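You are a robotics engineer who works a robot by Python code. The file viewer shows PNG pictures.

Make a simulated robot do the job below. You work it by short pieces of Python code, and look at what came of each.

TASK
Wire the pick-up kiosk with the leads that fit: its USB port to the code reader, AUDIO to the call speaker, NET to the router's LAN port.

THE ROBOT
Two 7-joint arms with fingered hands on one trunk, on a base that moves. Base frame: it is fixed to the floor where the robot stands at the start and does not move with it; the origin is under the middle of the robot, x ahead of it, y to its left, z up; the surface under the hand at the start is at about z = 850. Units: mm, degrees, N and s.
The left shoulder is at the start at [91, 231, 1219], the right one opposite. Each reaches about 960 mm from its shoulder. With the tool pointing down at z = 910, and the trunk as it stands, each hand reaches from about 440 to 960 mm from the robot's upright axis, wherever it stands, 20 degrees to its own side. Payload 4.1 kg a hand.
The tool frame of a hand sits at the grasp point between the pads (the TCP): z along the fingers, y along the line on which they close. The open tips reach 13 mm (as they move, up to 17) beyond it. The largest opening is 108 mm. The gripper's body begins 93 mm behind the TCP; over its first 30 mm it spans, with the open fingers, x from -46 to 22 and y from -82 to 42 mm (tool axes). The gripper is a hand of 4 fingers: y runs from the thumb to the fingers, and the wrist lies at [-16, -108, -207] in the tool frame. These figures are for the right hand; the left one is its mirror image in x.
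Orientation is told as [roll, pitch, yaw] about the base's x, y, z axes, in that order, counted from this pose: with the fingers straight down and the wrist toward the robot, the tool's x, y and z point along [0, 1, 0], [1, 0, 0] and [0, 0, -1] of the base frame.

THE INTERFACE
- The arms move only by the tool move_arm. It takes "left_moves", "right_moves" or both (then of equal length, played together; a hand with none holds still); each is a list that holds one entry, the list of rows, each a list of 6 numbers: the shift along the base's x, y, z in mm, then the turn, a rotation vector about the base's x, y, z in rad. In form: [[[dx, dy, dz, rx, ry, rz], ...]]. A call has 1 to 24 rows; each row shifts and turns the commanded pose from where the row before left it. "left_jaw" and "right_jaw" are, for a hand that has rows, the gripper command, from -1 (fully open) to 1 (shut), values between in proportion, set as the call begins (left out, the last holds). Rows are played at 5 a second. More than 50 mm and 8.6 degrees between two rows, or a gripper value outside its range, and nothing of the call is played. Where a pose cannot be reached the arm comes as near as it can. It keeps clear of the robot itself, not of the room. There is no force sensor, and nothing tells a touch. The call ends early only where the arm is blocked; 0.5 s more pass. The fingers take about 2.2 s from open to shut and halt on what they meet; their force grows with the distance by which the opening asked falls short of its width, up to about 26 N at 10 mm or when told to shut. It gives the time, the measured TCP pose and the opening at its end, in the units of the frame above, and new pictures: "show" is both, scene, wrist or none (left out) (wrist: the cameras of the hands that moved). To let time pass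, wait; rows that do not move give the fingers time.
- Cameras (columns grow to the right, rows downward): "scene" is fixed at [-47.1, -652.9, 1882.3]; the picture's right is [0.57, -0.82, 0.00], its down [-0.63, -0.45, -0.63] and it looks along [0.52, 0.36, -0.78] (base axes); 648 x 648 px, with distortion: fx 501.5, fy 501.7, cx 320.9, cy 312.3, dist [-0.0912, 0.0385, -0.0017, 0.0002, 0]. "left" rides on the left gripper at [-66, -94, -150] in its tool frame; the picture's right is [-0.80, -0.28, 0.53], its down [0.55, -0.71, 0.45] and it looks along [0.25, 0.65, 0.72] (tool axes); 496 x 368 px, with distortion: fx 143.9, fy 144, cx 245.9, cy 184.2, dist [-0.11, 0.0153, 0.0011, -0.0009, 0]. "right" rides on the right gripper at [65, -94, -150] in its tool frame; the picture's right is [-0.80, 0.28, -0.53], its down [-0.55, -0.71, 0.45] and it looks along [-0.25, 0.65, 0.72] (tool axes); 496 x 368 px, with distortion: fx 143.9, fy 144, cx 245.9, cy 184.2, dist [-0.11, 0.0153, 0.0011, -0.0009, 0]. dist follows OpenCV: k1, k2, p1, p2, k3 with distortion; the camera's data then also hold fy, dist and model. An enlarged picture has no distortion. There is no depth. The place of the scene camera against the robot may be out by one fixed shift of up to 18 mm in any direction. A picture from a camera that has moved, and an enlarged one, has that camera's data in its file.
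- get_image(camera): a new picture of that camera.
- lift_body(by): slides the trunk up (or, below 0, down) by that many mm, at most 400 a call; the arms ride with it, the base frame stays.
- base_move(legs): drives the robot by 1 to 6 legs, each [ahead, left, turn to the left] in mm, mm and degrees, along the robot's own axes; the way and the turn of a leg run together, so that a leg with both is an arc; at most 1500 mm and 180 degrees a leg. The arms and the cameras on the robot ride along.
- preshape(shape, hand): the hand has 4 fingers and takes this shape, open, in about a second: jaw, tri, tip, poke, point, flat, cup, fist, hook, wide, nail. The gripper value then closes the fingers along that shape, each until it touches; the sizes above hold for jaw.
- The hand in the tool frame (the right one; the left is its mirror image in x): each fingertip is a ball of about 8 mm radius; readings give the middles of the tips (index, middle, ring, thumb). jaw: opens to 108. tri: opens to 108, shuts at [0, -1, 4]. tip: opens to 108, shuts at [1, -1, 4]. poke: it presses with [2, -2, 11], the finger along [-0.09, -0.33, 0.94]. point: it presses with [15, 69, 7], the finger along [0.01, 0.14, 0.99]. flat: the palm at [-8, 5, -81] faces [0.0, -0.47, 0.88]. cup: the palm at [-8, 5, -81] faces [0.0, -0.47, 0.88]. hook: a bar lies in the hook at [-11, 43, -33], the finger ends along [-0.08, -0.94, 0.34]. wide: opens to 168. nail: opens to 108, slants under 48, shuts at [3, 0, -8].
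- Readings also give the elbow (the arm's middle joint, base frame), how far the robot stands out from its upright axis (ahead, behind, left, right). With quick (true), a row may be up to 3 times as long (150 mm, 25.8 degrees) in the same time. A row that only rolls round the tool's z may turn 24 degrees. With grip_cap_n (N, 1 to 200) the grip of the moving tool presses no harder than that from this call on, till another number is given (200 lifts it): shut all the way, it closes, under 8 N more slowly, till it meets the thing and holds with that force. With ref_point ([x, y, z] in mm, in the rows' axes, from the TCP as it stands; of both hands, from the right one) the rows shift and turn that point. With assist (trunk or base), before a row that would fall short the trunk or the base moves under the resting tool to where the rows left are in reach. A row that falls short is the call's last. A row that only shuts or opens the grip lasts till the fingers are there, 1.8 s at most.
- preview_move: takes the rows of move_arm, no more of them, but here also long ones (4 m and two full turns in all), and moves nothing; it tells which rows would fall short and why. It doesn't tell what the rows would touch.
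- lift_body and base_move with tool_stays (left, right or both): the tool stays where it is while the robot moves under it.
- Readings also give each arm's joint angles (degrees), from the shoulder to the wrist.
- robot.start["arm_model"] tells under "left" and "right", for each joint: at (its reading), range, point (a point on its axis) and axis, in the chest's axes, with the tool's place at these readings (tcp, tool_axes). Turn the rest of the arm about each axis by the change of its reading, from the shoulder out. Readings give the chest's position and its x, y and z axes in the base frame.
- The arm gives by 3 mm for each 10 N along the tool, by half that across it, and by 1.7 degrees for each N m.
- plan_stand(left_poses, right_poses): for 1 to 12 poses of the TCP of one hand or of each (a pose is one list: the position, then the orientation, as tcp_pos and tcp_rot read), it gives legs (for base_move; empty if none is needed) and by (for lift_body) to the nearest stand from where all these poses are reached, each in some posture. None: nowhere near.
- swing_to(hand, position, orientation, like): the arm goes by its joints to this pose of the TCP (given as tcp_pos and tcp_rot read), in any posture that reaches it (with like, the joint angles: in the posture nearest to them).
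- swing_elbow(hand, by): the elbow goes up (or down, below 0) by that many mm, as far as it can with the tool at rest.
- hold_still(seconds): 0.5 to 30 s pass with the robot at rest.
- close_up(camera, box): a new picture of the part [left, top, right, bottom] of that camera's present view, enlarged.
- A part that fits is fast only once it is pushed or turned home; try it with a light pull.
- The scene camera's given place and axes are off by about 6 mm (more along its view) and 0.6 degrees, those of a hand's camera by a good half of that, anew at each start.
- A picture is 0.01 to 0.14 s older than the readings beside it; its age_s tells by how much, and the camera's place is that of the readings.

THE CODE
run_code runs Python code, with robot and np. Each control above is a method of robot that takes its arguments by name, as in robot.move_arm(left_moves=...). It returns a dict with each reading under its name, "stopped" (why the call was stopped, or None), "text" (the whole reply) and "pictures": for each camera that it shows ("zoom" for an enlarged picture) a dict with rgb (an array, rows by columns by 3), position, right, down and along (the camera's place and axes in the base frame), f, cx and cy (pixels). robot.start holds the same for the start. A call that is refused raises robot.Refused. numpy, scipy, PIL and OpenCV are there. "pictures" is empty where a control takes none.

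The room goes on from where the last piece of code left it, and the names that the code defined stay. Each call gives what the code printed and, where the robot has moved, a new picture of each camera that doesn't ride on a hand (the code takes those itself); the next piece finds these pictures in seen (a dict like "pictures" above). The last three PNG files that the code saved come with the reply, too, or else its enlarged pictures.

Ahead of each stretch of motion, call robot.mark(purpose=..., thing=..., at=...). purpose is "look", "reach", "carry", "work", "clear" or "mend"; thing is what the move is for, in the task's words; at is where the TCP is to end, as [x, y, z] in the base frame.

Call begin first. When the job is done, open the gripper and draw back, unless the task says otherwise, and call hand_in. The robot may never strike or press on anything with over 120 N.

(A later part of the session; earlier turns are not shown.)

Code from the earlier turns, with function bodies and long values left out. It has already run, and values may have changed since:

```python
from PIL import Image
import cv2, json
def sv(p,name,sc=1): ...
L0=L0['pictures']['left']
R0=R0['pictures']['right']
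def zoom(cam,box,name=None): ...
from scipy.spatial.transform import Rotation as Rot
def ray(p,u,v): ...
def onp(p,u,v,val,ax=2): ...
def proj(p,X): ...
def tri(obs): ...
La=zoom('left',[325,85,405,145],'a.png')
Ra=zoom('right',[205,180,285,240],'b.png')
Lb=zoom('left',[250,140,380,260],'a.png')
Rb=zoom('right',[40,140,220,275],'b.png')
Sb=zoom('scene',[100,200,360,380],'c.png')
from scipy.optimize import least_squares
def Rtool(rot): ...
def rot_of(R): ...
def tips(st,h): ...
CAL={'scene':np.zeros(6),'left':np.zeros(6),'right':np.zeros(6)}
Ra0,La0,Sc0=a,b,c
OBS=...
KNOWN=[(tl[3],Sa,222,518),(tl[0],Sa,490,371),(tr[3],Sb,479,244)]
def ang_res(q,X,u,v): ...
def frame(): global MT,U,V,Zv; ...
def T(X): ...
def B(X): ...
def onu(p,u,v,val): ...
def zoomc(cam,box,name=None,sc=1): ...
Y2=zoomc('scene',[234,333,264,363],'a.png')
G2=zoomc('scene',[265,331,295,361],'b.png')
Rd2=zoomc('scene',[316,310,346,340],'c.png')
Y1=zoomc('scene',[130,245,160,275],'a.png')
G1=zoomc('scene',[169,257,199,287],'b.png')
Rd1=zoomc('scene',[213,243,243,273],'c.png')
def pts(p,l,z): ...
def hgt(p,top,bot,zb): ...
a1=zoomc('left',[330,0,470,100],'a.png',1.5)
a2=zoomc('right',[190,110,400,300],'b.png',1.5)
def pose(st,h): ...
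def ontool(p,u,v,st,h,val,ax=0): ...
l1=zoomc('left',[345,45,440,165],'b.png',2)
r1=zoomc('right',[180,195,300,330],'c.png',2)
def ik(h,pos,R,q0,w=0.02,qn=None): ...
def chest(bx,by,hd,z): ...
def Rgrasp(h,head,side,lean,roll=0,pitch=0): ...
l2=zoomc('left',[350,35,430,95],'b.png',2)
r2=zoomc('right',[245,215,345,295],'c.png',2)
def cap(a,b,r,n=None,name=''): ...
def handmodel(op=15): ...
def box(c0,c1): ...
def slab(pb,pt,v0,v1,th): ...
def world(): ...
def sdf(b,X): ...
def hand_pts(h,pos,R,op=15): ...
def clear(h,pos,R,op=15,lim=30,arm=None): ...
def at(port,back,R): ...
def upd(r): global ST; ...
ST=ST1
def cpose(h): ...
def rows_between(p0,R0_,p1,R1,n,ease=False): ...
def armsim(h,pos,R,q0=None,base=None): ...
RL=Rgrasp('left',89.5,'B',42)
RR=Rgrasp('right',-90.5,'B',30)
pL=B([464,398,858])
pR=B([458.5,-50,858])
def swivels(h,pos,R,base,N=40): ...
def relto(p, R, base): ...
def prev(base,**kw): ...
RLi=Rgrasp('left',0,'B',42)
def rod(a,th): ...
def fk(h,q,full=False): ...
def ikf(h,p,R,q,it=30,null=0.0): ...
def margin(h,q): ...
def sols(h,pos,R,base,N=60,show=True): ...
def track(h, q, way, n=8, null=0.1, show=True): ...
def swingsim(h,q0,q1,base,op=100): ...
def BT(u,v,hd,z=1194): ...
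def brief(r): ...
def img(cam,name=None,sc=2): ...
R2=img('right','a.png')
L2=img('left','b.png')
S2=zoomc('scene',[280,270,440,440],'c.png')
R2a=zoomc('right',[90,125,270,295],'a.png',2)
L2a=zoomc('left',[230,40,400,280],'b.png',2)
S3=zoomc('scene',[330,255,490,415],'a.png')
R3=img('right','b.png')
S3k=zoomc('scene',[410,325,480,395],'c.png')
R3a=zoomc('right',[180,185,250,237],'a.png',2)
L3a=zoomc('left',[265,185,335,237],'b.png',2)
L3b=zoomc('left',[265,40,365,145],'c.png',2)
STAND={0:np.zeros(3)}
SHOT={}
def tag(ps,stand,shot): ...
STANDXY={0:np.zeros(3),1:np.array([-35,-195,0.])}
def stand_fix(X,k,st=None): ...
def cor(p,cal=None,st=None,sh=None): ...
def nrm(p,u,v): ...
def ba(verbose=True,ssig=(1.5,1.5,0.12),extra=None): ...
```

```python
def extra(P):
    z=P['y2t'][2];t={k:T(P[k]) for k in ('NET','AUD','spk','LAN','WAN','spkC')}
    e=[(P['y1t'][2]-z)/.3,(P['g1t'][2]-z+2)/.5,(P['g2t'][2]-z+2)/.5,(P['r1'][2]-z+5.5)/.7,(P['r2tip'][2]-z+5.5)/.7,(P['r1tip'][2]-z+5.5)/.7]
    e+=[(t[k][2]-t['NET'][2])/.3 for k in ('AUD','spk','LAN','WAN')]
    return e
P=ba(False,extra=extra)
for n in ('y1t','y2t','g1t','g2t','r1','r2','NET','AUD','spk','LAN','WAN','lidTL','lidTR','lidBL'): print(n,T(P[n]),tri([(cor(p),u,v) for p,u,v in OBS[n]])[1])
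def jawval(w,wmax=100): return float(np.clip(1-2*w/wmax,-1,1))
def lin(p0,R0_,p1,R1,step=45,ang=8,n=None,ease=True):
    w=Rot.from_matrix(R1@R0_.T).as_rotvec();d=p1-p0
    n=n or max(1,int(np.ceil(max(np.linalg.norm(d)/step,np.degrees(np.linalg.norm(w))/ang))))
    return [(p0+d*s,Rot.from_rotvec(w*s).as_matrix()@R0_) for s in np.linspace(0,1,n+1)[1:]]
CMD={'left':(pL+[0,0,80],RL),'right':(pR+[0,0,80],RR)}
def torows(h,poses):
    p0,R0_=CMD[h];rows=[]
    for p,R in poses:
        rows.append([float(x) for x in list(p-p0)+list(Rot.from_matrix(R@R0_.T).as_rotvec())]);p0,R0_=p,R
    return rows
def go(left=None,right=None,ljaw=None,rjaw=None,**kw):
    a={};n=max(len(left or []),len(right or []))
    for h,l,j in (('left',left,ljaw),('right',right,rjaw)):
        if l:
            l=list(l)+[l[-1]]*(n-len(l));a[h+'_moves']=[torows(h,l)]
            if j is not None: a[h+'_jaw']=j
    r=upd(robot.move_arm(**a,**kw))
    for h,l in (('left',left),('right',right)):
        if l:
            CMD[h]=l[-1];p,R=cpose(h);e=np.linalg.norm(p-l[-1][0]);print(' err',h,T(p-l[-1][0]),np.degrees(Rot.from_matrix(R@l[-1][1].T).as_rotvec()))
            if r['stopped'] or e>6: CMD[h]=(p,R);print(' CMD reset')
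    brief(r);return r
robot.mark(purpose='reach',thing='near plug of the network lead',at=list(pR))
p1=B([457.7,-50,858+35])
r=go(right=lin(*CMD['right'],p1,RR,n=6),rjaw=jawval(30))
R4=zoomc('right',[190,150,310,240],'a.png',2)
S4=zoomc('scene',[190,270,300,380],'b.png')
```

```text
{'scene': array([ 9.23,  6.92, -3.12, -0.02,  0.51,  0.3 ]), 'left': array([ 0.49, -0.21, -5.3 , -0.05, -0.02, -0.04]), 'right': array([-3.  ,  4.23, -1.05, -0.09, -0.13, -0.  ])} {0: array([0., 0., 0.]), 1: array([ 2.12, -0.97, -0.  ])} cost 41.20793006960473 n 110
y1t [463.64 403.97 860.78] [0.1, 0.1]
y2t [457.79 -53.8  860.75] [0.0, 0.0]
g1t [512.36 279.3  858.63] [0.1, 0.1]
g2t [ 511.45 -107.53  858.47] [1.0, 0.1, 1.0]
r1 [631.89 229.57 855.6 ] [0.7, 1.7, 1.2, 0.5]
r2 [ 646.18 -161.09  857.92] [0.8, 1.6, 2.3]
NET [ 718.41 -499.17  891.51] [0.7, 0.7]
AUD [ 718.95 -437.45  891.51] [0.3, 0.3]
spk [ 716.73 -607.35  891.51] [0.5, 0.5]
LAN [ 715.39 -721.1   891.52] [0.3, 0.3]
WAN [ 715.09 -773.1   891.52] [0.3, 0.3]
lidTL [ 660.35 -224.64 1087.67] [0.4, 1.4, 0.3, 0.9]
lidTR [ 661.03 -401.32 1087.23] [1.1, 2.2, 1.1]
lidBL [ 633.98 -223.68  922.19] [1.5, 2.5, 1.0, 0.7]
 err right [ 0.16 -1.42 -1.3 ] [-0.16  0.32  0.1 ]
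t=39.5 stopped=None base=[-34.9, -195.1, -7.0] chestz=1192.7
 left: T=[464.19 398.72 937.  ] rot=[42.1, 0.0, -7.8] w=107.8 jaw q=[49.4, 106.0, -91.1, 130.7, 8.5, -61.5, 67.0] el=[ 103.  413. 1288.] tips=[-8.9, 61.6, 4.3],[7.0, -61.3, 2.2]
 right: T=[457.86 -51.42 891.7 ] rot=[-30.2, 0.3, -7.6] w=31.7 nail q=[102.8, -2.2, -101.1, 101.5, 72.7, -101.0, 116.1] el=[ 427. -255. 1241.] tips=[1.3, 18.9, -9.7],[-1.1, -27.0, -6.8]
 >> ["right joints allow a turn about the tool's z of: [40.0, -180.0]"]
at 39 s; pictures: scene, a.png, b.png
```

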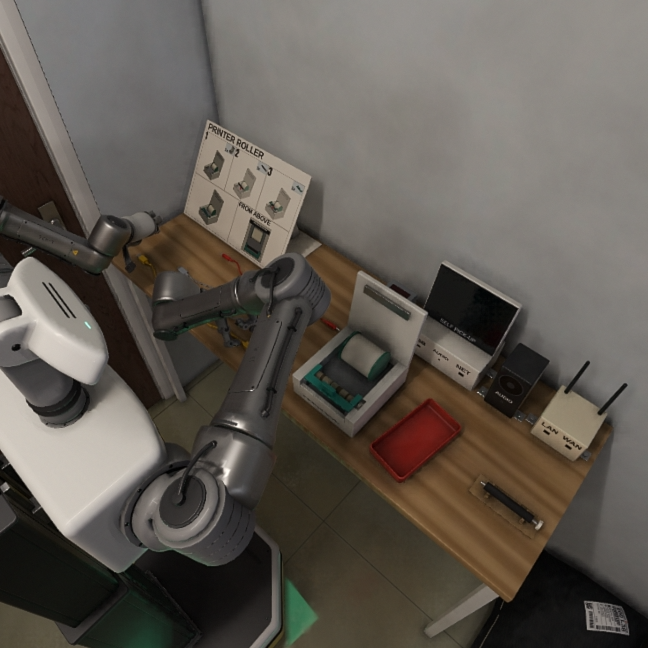

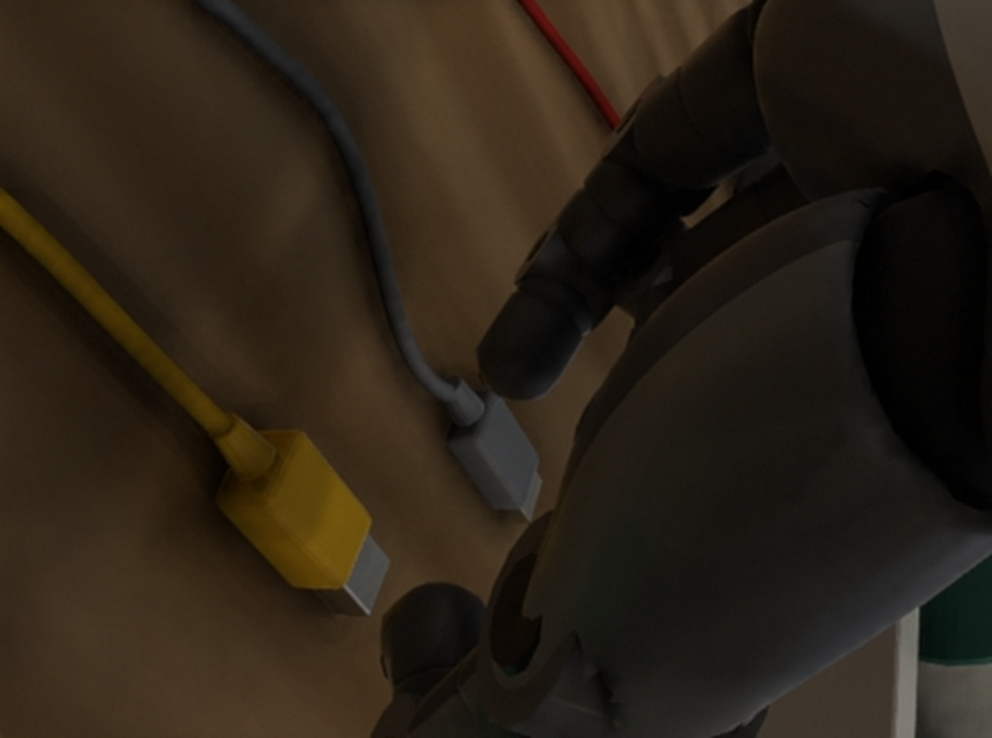

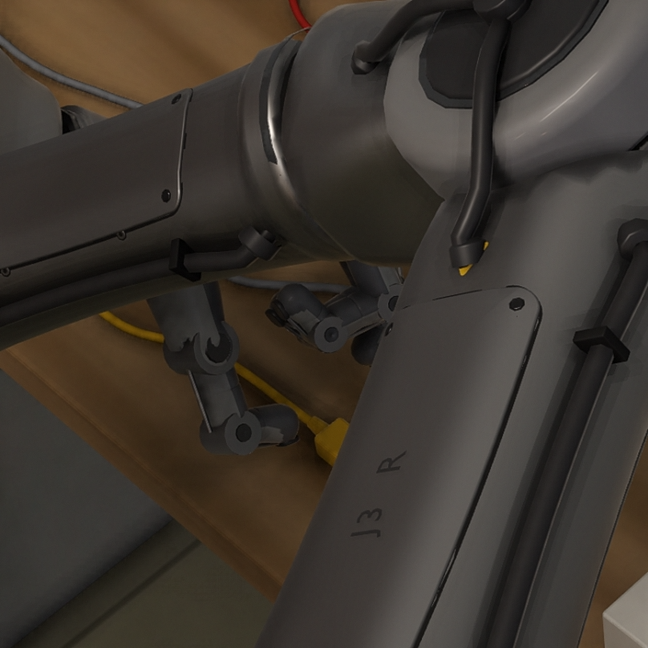

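```python
OBS['y2t'].append((R4,0,0));OBS['y2t'].pop()
r=upd(robot.preshape(shape='tip',hand='right'))
r=upd(robot.preshape(shape='tip',hand='left'));brief(r);print(r['left_fingertips'],r['right_fingertips'])
robot.mark(purpose='reach',thing='both plugs of the network lead',at=list(pL))
pl=B([463.0,398,858+22]);pr=B([456.5,-47,858+22])
r=go(left=lin(*CMD['left'],pl,RL,n=8),right=lin(*CMD['right'],pr,RR,n=8),ljaw=jawval(32,108),rjaw=jawval(32,108))
print(r['left_fingertips'],r['right_fingertips'])
ST5=r
R5=zoomc('right',[190,160,290,235],'a.png',2)
L5=zoomc('left',[205,160,305,235],'b.png',2)
S5=zoomc('scene',[110,215,180,285],'c.png')
```

```text
t=41.3 stopped=None base=[-34.9, -195.1, -7.0] chestz=1192.5
 left: T=[464.06 398.91 936.8 ] rot=[42.1, 0.0, -7.8] w=101.2 tip q=[49.4, 106.0, -91.1, 130.7, 8.5, -61.5, 67.0] el=[ 103.  413. 1288.] tips=[-1.2, 60.7, 3.3],[7.0, -61.3, 2.2]
 right: T=[457.73 -51.24 891.5 ] rot=[-30.2, 0.3, -7.6] w=103.8 tip q=[102.8, -2.2, -101.1, 101.6, 72.7, -101.0, 116.1] el=[ 427. -255. 1241.] tips=[0.4, 59.8, 3.5],[-7.6, -60.5, 2.0]
[[-1.2, 60.7, 3.3], [9.5, -3.4, -50.1], [26.5, -5.5, -54.8], [7.0, -61.3, 2.2]] [[0.4, 59.8, 3.5], [-10.0, -4.2, -51.5], [-26.0, -8.4, -59.2], [-7.6, -60.5, 2.0]]
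 err left [-1.49  0.38  1.3 ] [-0.   0.  -0.2]
 err right [ 0.63  0.53 -0.5 ] [-0.16  0.32  0.1 ]
t=44.1 stopped=None base=[-34.9, -195.1, -7.0] chestz=1193.0
 left: T=[461.51 398.38 881.3 ] rot=[42.0, 0.0, -7.9] w=29.6 tip q=[46.5, 100.2, -95.6, 126.0, 1.0, -62.2, 73.7] el=[ 129.  415. 1258.] tips=[0.4, 23.2, 3.8],[2.0, -24.0, 2.8]
 right: T=[457.13 -46.47 879.5 ] rot=[-30.2, 0.3, -7.6] w=31.0 tip q=[99.3, -3.2, -100.4, 100.0, 69.8, -103.4, 115.3] el=[ 426. -255. 1219.] tips=[1.2, 23.2, 4.6],[-2.3, -23.6, 2.8]
 >> ["left joints allow a turn about the tool's z of: [260.0, -70.0]", "right joints allow a turn about the tool's z of: [40.0, -180.0]"]
[[0.4, 23.2, 3.8], [9.4, -4.1, -51.0], [27.5, -8.1, -59.6], [2.0, -24.0, 2.8]] [[1.2, 23.2, 4.6], [-8.0, -4.0, -51.5], [-26.0, -8.4, -59.2], [-2.3, -23.6, 2.8]]
at 44 s; pictures: scene, a.png, b.png, c.png
```

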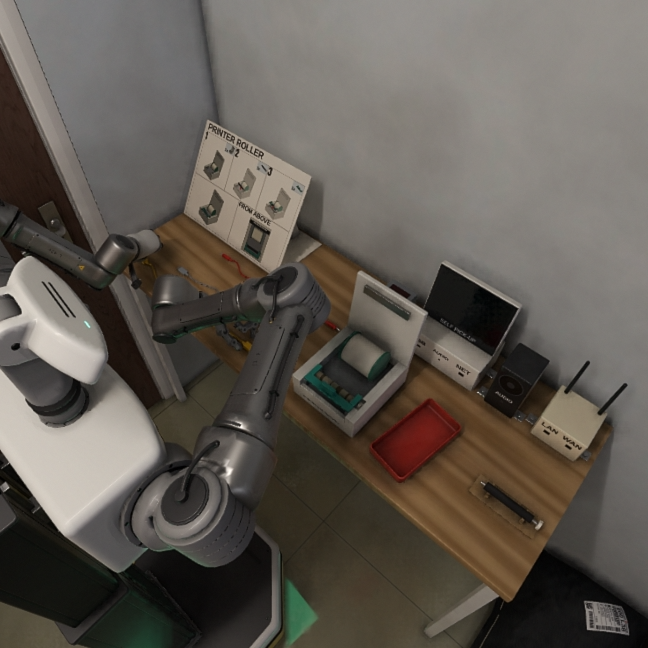

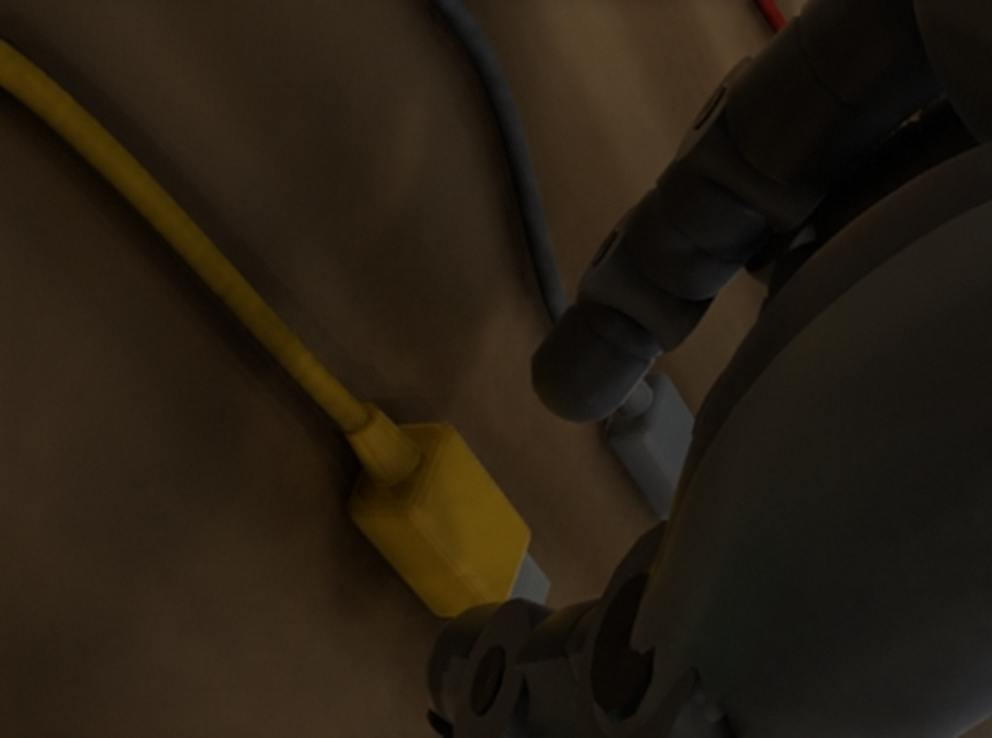

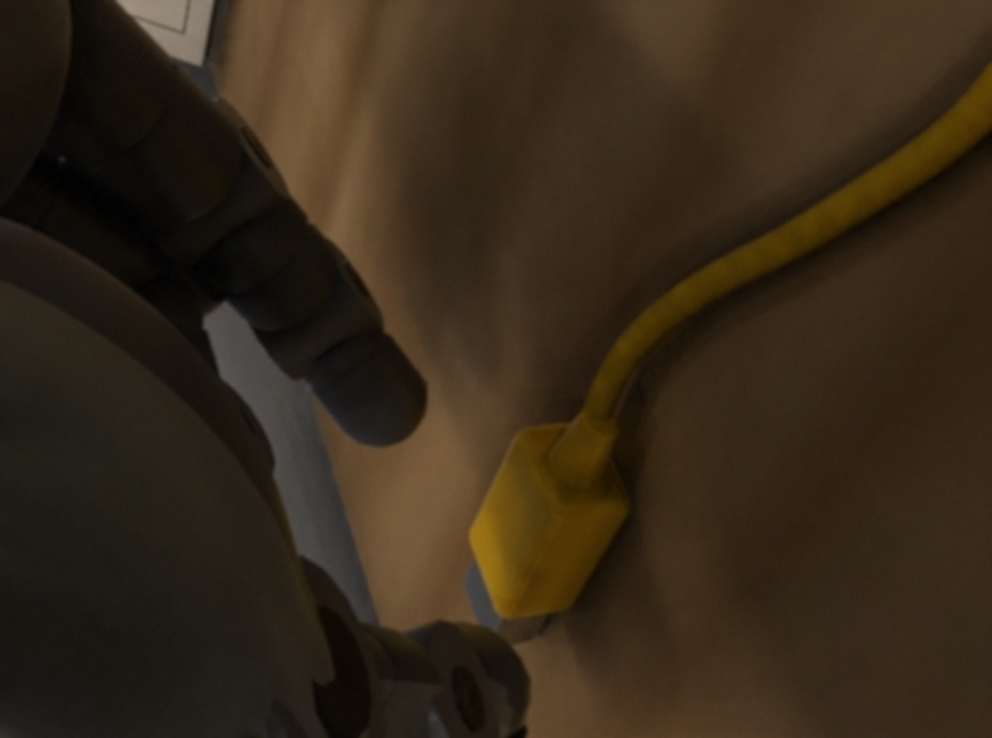

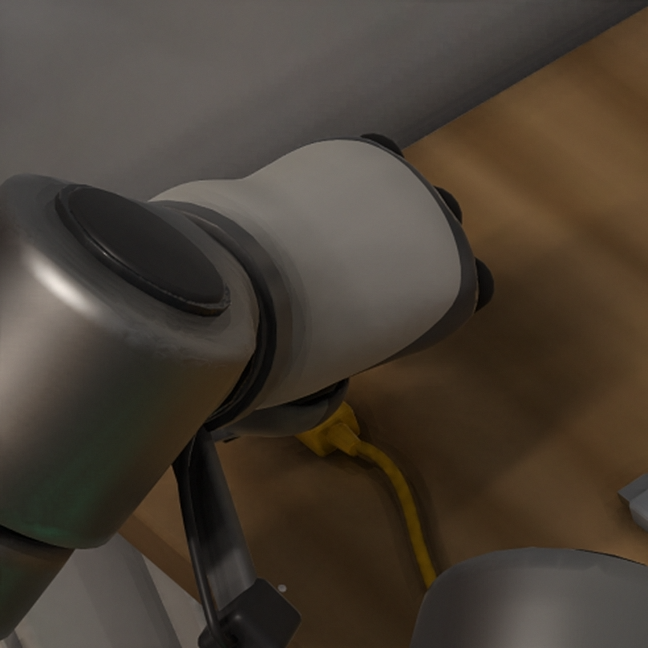

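```python
from PIL import ImageDraw
tag([R5],1,'R5');tag([L5],1,'L5');tag([R4],1,'R4')
PLUG=dict(y=dict(L=28,W=15.5,H=11.5,tl=12,tw=11.5,th=7.8),g=dict(L=27.5,W=15,H=9,tl=11,tw=12,th=4.5),r=dict(L=28,W=11,H=11,tl=14,tw=3.5,th=3.5))
def boxlines(x0,x1,w,h):
    c=np.array([[x,y*w/2,z*h/2] for x in (x0,x1) for y in (-1,1) for z in (-1,1)]);return [(c[i],c[j]) for i in range(8) for j in range(i) if bin(i^j).count('1')==1]
def pluglines(k,o,Rp):
    # origin: middle of body's front face, x toward the tip
    d=PLUG[k];L=boxlines(-d['L'],0,d['W'],d['H'])+boxlines(0,d['tl'],d['tw'],d['th'])+[(np.array([-d['L'],0,0]),np.array([-d['L']-10,0,0]))]
    return [(o+Rp@a,o+Rp@b) for a,b in L]
def Rplug(head,pitch=0,roll=0): return MT@Rot.from_euler('xyz',[roll,-pitch,head],degrees=True).as_matrix()
def over(p,name,lines=(),balls=(),sc=2,gam=0.6,marks=()):
    q=cor(p);a=(255*(p['rgb']/255.)**gam).astype('uint8');im=Image.fromarray(a).resize((int(a.shape[1]*sc),int(a.shape[0]*sc)),Image.BICUBIC);d=ImageDraw.Draw(im)
    S=lambda X:(proj(q,X)+0.5)*sc-0.5
    for a_,b_ in lines: d.line([tuple(x) for x in S([a_,b_])],fill=(0,255,0))
    for X,r_ in balls:
        c=S(X)[0];rr=r_*q['f']*sc/((X-q['position'])@q['along']);d.ellipse([c[0]-rr,c[1]-rr,c[0]+rr,c[1]+rr],outline=(0,255,255));d.point(tuple(c),fill=(255,0,0))
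    for X in marks:
        c=S(X)[0];d.line([c[0]-6,c[1],c[0]+6,c[1]],fill=(255,0,255));d.line([c[0],c[1]-6,c[0],c[1]+6],fill=(255,0,255))
    im.save(name)
def wtips(st,h,k): return stand_fix(tips(st,h),k)[0]
Rp2=Rplug(-90.5);o2=P['y2t']+Rp2@[14,0,-5.75]
Rp1=Rplug(89.4);o1=P['y1t']+Rp1@[14,0,-5.75]
over(R5,'a.png',pluglines('y',o2,Rp2),[(x,8) for x in wtips(ST5,'right',1)[[0,3]]])
over(L5,'b.png',pluglines('y',o1,Rp1),[(x,8) for x in wtips(ST5,'left',1)[[0,3]]])
```

```text
at 44 s; pictures: a.png, b.png
```

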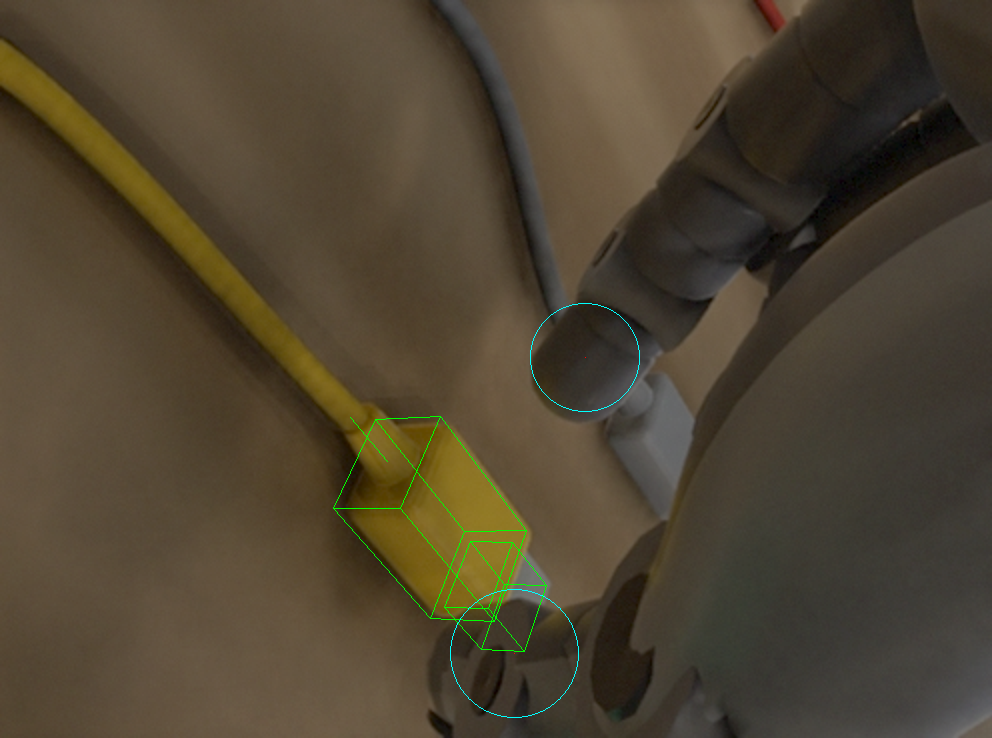

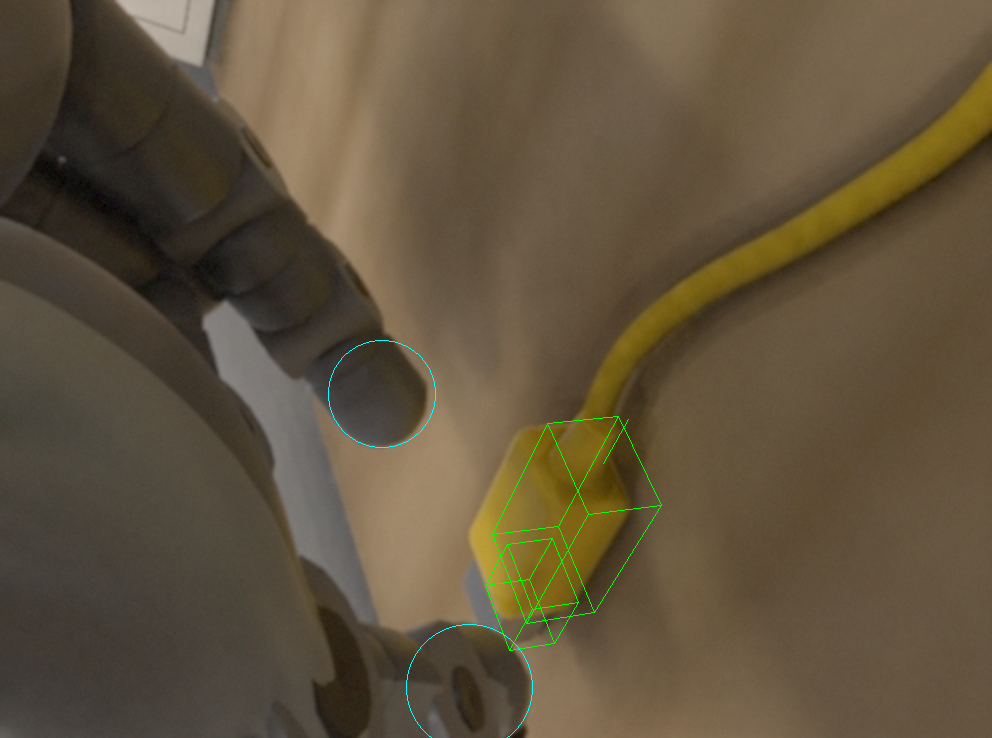

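```python
OBS['y1t'].append((L5,513/2,523/2));OBS['y2t']+=[(R5,472/2,521/2),(R4,323/2,514/2)]
tR=tips(ST5,'right');tL=tips(ST5,'left')
KNOWN+=[(tR[0],R5,585/2,368/2,1,1.0),(tR[3],R5,492/2,664/2,1,1.5),(tL[0],L5,375/2,394/2,1,1.0),(tL[3],L5,467/2,684/2,1,1.5)]
P=ba(False,extra=extra)
for n in ('y1t','y2t','g1t','g2t','r1','r2','NET','AUD','spk','LAN','WAN','lidTL','lidTR','lidBL'): print(n,T(P[n]),tri([(cor(p),u,v) for p,u,v in OBS[n]])[1])
print({k:v for k,v in SHOT.items()})
o2=P['y2t']+Rp2@[14,0,-5.75];o1=P['y1t']+Rp1@[14,0,-5.75]
over(R5,'a.png',pluglines('y',o2,Rp2),[(x,8) for x in wtips(ST5,'right',1)[[0,3]]])
over(L5,'b.png',pluglines('y',o1,Rp1),[(x,8) for x in wtips(ST5,'left',1)[[0,3]]])
```

```text
{'scene': array([ 9.89,  6.93, -1.96,  0.04,  0.49,  0.2 ]), 'left': array([ 1.  , -0.13, -4.66, -0.02, -0.08, -0.19]), 'right': array([-2.38,  3.21, -0.81, -0.04, -0.17, -0.06])} {0: array([0., 0., 0.]), 1: array([ 2.22, -1.21,  0.01])} cost 49.599775429378845 n 113
y1t [463.9  403.31 861.84] [0.2, 0.2, 0.1]
y2t [458.73 -53.72 861.7 ] [0.0, 0.1, 0.2, 0.4]
g1t [512.69 279.24 859.48] [0.2, 0.2]
g2t [ 512.48 -107.22  859.3 ] [1.1, 0.0, 1.1]
r1 [632.33 229.83 856.45] [0.8, 2.1, 1.3, 0.7]
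r2 [ 647.12 -160.59  859.02] [0.9, 1.6, 2.3]
NET [ 719.7  -498.22  892.71] [0.6, 0.6]
AUD [ 720.15 -436.57  892.71] [0.3, 0.3]
spk [ 718.2  -606.26  892.71] [0.4, 0.4]
LAN [ 717.03 -719.88  892.72] [0.3, 0.3]
WAN [ 716.82 -771.82  892.72] [0.3, 0.3]
lidTL [ 661.31 -224.   1088.32] [0.5, 1.6, 0.3, 0.8]
lidTR [ 661.99 -400.62 1088.17] [1.2, 2.3, 1.2]
lidBL [ 634.99 -223.15  923.14] [1.5, 2.5, 0.9, 0.8]
{'L0': array([-0.02,  0.01, -0.01, -0.01, -0.01,  0.02]), 'R0': array([-0.09,  0.16, -0.02, -0.04, -0.01, -0.01]), 'L1': array([-0.02, -0.02, -0.01,  0.01, -0.  , -0.01]), 'R1': array([-0.07,  0.03,  0.02,  0.01, -0.02,  0.01]), 'R2': array([ 0.05, -0.06, -0.05,  0.01,  0.  ,  0.01]), 'L2': array([ 0.01, -0.02,  0.  ,  0.  ,  0.  ,  0.  ]), 'R3': array([ 0.13,  0.01,  0.02, -0.  ,  0.03, -0.01]), 'L3': array([-0.24, -0.  ,  0.01, -0.01, -0.03, -0.02]), 'R5': array([-0.04,  0.02, -0.01, -0.  , -0.01, -0.  ]), 'L5': array([ 0.31,  0.02, -0.03, -0.  ,  0.04, -0.01]), 'R4': array([-0.  , -0.12,  0.02,  0.02,  0.  ,  0.  ])}
at 44 s; pictures: a.png, b.png
```

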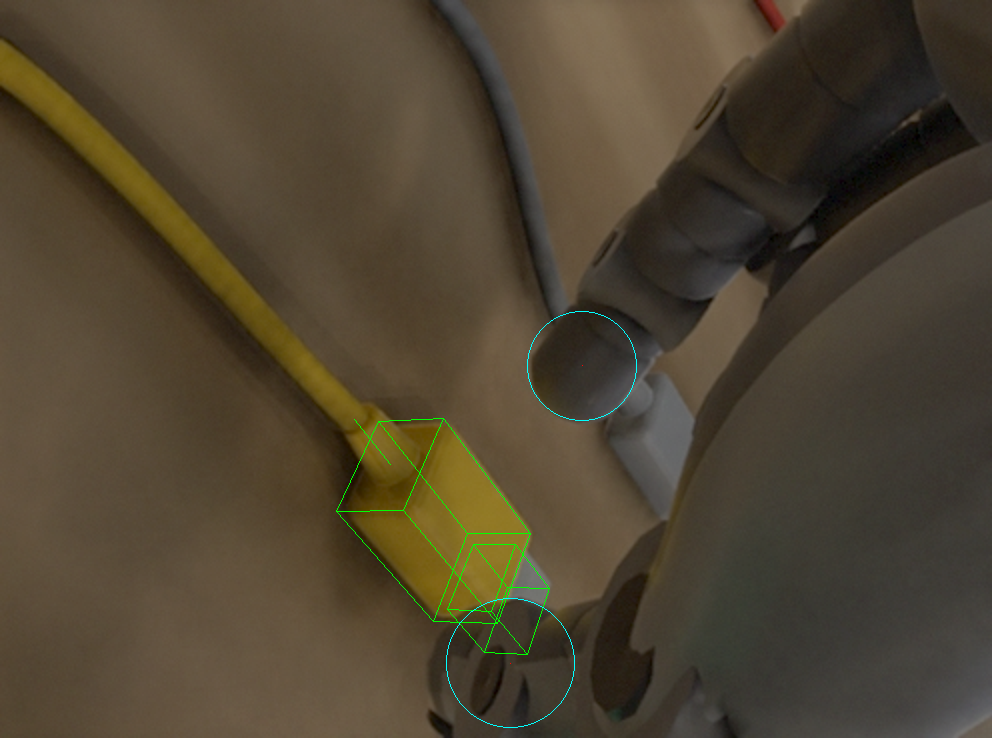

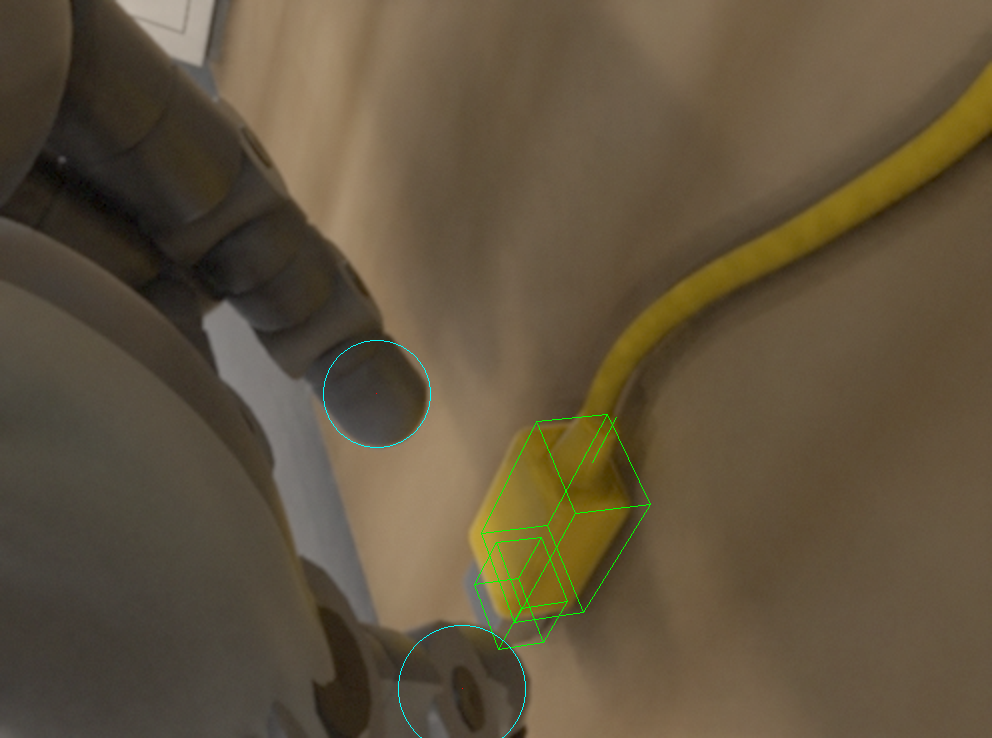

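```python
def unfix(X,k):
    s=STAND[k];Rz=rod([0,0,1],np.radians(s[2]));return (np.array(X)-STANDXY[k]-[s[0],s[1],0])@Rz+STANDXY[k]
PIN=np.array([0,-0.3,3.5])
gl=unfix(B([464.3,399.0,857.5]),1)-RL@PIN; gr=unfix(B([458.7,-48.7,857.5]),1)-RR@PIN
gl+=B([1.0,0,-0.5]); gr+=B([-0.5,-0.4,0.3])
r=go(left=lin(*CMD['left'],gl,RL,n=4)+[(gl,RL)],right=lin(*CMD['right'],gr,RR,n=4)+[(gr,RR)])
ST6=r
R6=zoomc('right',[205,165,285,225],'a.png',2)
L6=zoomc('left',[210,165,290,225],'b.png',2)
tag([R6],1,'R6');tag([L6],1,'L6')
over(R6,'a.png',pluglines('y',o2,Rp2),[(x,8) for x in wtips(ST6,'right',1)[[0,3]]])
over(L6,'b.png',pluglines('y',o1,Rp1),[(x,8) for x in wtips(ST6,'left',1)[[0,3]]])
print(T(tips(ST6,'left')[[0,3]]),T(tips(ST6,'right')[[0,3]]))
```

```text
err left [-0.41  1.14  2.4 ] [ 0.07 -0.21 -0.2 ]
 err right [ 1.47 -0.12  1.97] [-0.09  0.11  0.1 ]
t=45.3 stopped=None base=[-34.9, -195.1, -7.0] chestz=1193.2
 left: T=[462.88 398.66 862.  ] rot=[42.1, -0.2, -7.9] w=29.7 tip q=[44.9, 97.8, -95.8, 123.8, -1.1, -62.5, 75.5] el=[ 137.  416. 1245.] tips=[0.4, 23.2, 3.8],[2.0, -24.0, 2.8]
 right: T=[457.65 -46.61 862.8 ] rot=[-30.1, 0.1, -7.6] w=31.1 tip q=[97.8, -4.4, -102.1, 98.4, 68.4, -102.5, 115.5] el=[ 425. -254. 1203.] tips=[1.3, 22.9, 3.9],[-2.3, -23.6, 2.8]
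 >> ["left joints allow a turn about the tool's z of: [260.0, -70.0]", "right joints allow a turn about the tool's z of: [40.0, -180.0]"]
[[486.13 401.22 859.53]
 [438.93 402.31 861.18]] [[480.54 -47.6  858.73]
 [434.03 -49.84 861.57]]
at 45 s; pictures: scene, a.png, b.png
```

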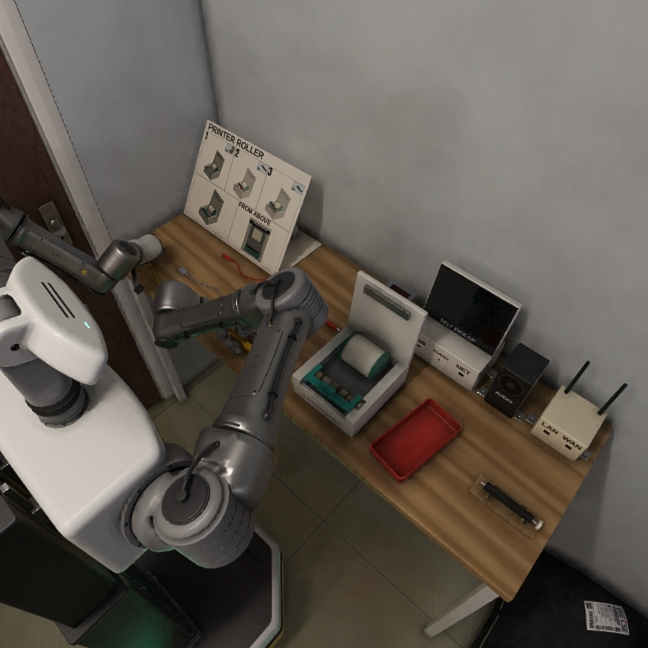

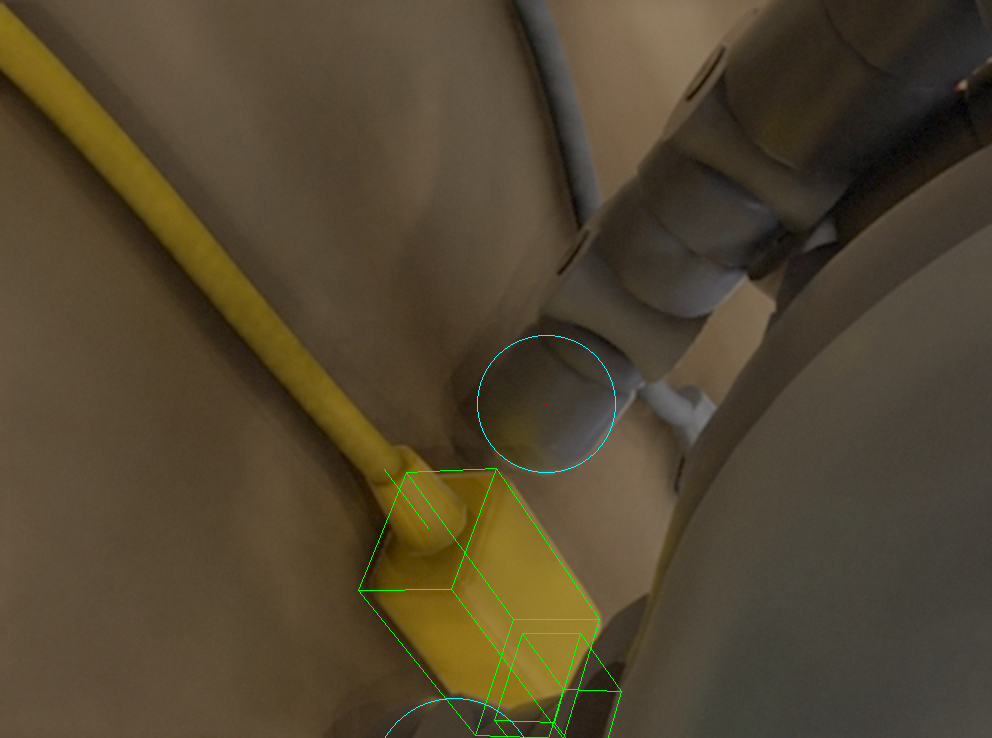

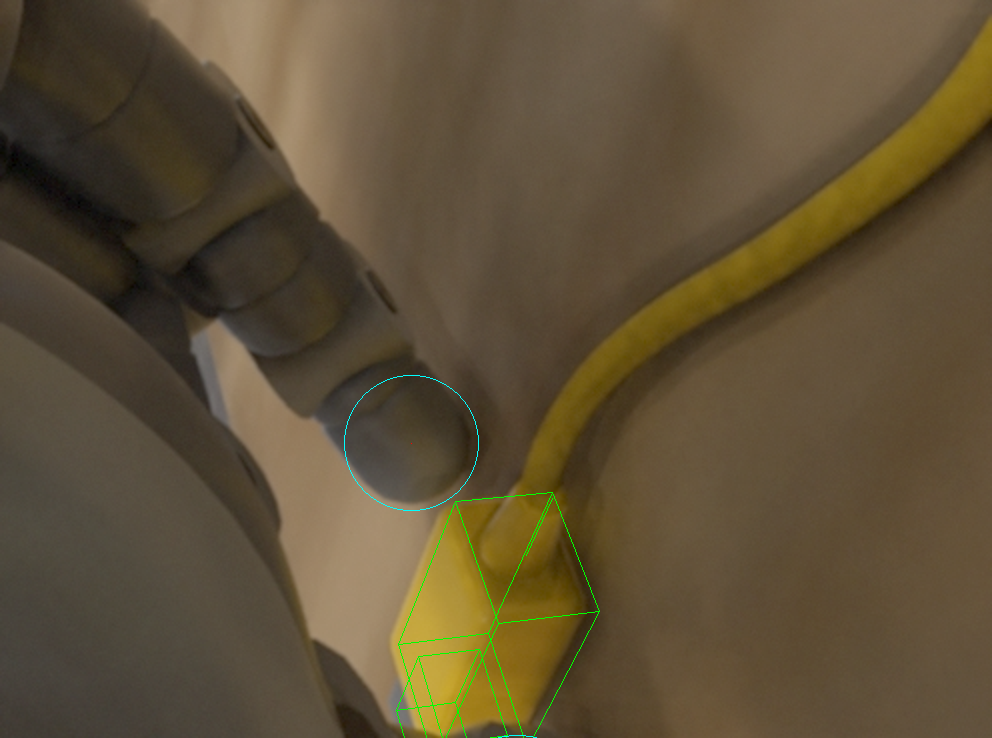

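```python
robot.mark(purpose='reach',thing='both plugs of the network lead',at=list(gl))
r=go(left=[CMD['left']],right=[CMD['right']],ljaw=1,rjaw=1)
ST7=r
print(T(tips(r,'left')[[0,3]]),T(tips(r,'right')[[0,3]]))
R7=zoomc('right',[205,175,285,235],'a.png',2)
L7=zoomc('left',[210,175,290,235],'b.png',2)
tag([R7],1,'R7');tag([L7],1,'L7')
over(R7,'a.png',pluglines('y',o2,Rp2),[(x,8) for x in wtips(r,'right',1)[[0,3]]])
over(L7,'b.png',pluglines('y',o1,Rp1),[(x,8) for x in wtips(r,'left',1)[[0,3]]])
```

```text
err left [-0.02  0.38  1.  ] [ 0.2  -0.03 -0.2 ]
 err right [1.42 1.08 3.07] [-0.11 -0.09  0.2 ]
t=47.2 stopped=None base=[-35.0, -195.1, -7.0] chestz=1193.0
 left: T=[463.28 397.9  860.6 ] rot=[42.2, 0.0, -7.9] w=8.0 tip q=[45.0, 97.8, -95.8, 123.8, -0.7, -62.5, 75.2] el=[ 137.  416. 1245.] tips=[-0.8, 11.1, 3.5],[0.1, -13.5, 3.9]
 right: T=[457.6  -45.41 863.9 ] rot=[-30.1, -0.1, -7.5] w=7.4 tip q=[97.9, -4.5, -102.1, 98.2, 68.3, -102.6, 115.5] el=[ 425. -254. 1203.] tips=[1.7, 13.3, 5.4],[1.2, -11.1, 2.1]
 >> ["left joints allow a turn about the tool's z of: [260.0, -70.0]", "right joints allow a turn about the tool's z of: [40.0, -180.0]"]
[[474.4  399.52 857.47]
 [449.82 400.76 857.78]] [[470.9  -46.71 858.4 ]
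 [446.5  -45.36 861.46]]
at 47 s; pictures: scene, a.png, b.png
```

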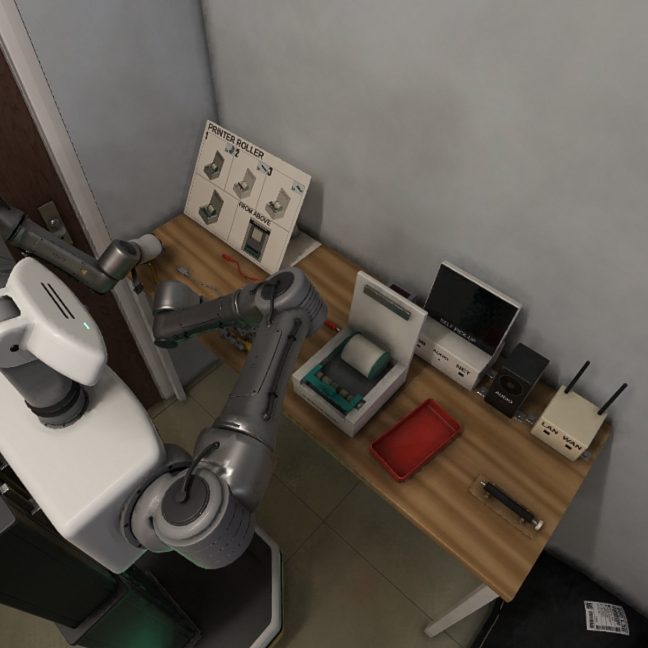

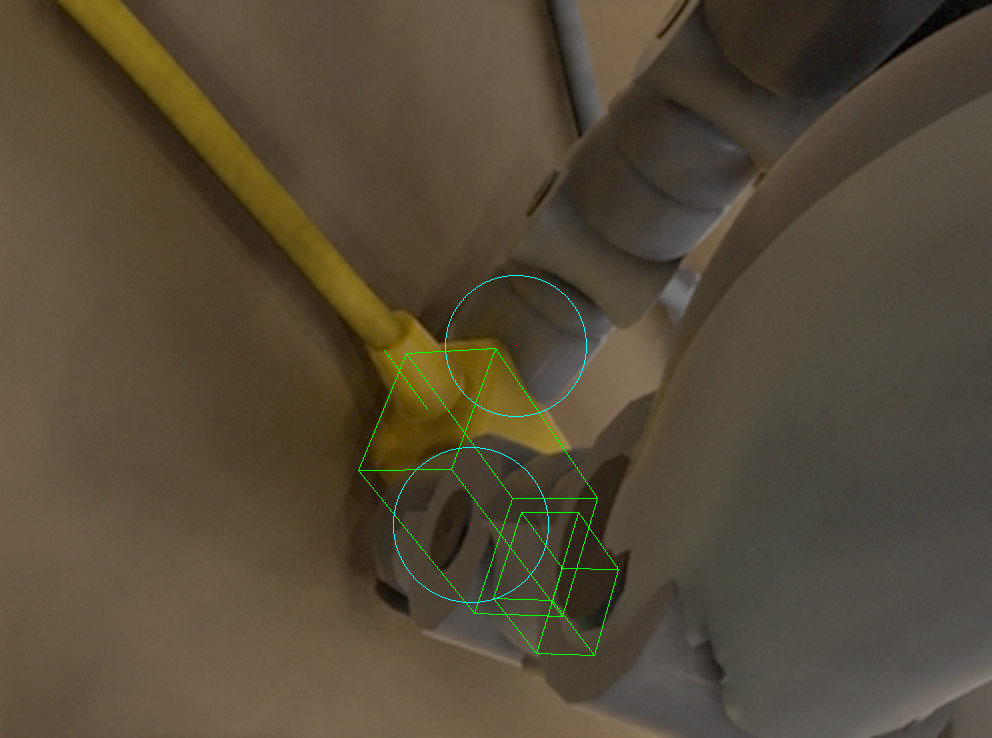

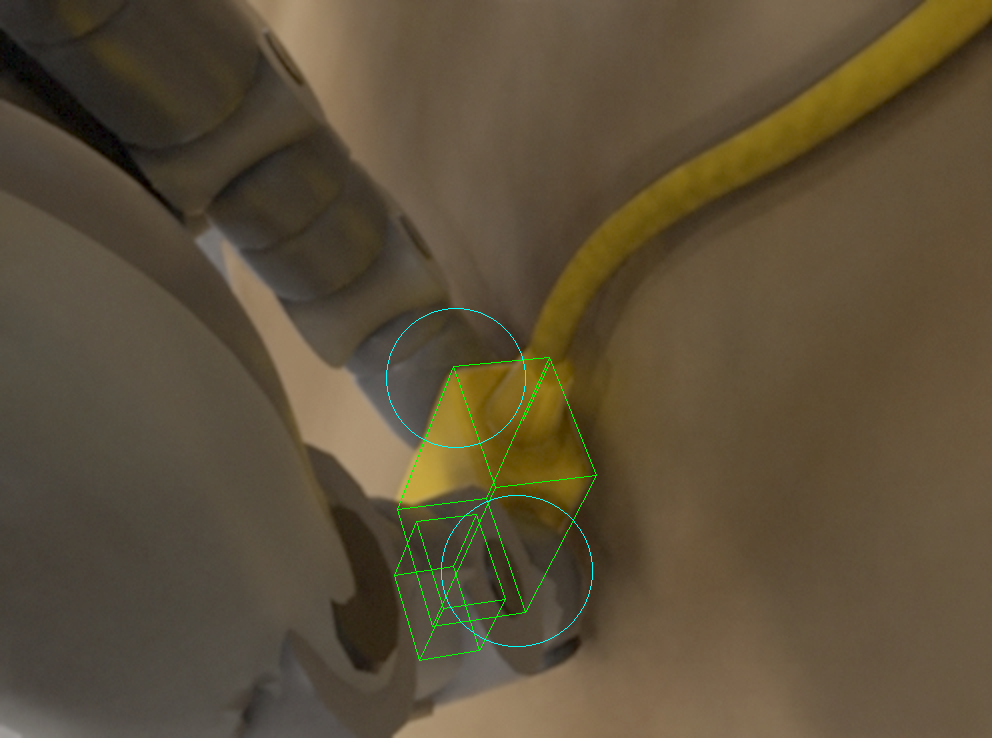

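```python
X,e=tri([(cor(R0),668/2,665/2),(cor(R2),632/2,595/2),(cor(R3),424/2,714/2)][:2]);print('green thing',T(X),e)
robot.mark(purpose='carry',thing='network lead',at=list(at('NET',50,RLi)))
pl=CMD['left'][0]+B([0,-10,45]);pr=CMD['right'][0]+B([0,4,45])
r=go(left=lin(*CMD['left'],pl,RL,n=4),right=lin(*CMD['right'],pr,RR,n=4))
ST8=r
R8=zoomc('right',[205,175,285,235],'a.png',2)
L8=zoomc('left',[210,175,290,235],'b.png',2)
tag([R8],1,'R8');tag([L8],1,'L8')
def intool(st,h,o,Rp,k):
    t,R=pose(st,h);t,Rz=stand_fix(t,k);R=Rz@R;return R.T@(o-t),R.T@Rp
def fromtool(st,h,G,k):
    t,R=pose(st,h);t,Rz=stand_fix(t,k);R=Rz@R;return t+R@G[0],R@G[1]
GR=intool(ST7,'right',o2,Rp2,1);GL=intool(ST7,'left',o1,Rp1,1);print(GR,GL)
over(R8,'a.png',pluglines('y',*fromtool(r,'right',GR,1)),[(x,8) for x in wtips(r,'right',1)[[0,3]]])
over(L8,'b.png',pluglines('y',*fromtool(r,'left',GL,1)),[(x,8) for x in wtips(r,'left',1)[[0,3]]])
```

```text
green thing [  625.29 -1571.92   521.46] [0.8, 0.8]
 err left [ 0.76  1.01 -0.  ] [-0.1   0.01 -0.1 ]
 err right [-0.68 -0.66  1.57] [-0.06  0.31  0.2 ]
t=48.5 stopped=None base=[-34.9, -195.1, -7.0] chestz=1192.6
 left: T=[464.06 388.53 904.6 ] rot=[41.9, 0.0, -7.8] w=8.2 tip q=[47.7, 102.0, -93.3, 129.4, 4.5, -63.9, 70.7] el=[ 121.  417. 1269.] tips=[-2.0, 12.1, 4.2],[0.1, -13.5, 3.9]
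 right: T=[455.5  -43.15 907.4 ] rot=[-30.1, 0.3, -7.5] w=8.8 tip q=[100.8, -1.9, -97.3, 101.4, 71.3, -105.4, 114.4] el=[ 430. -261. 1234.] tips=[0.8, 13.0, 4.8],[-0.4, -12.8, 2.8]
 >> ["left joints allow a turn about the tool's z of: [250.0, -60.0]", "right joints allow a turn about the tool's z of: [40.0, -180.0]"]
(array([-14.58,  -1.22,  17.64]), array([[-0.87, -0.  , -0.5 ],
       [-0.  ,  1.  ,  0.  ],
       [ 0.5 ,  0.  , -0.87]])) (array([11.97, -1.76, 16.95]), array([[ 0.74, -0.  ,  0.67],
       [-0.  , -1.  ,  0.  ],
       [ 0.67, -0.  , -0.74]]))
at 49 s; pictures: scene, a.png, b.png
```

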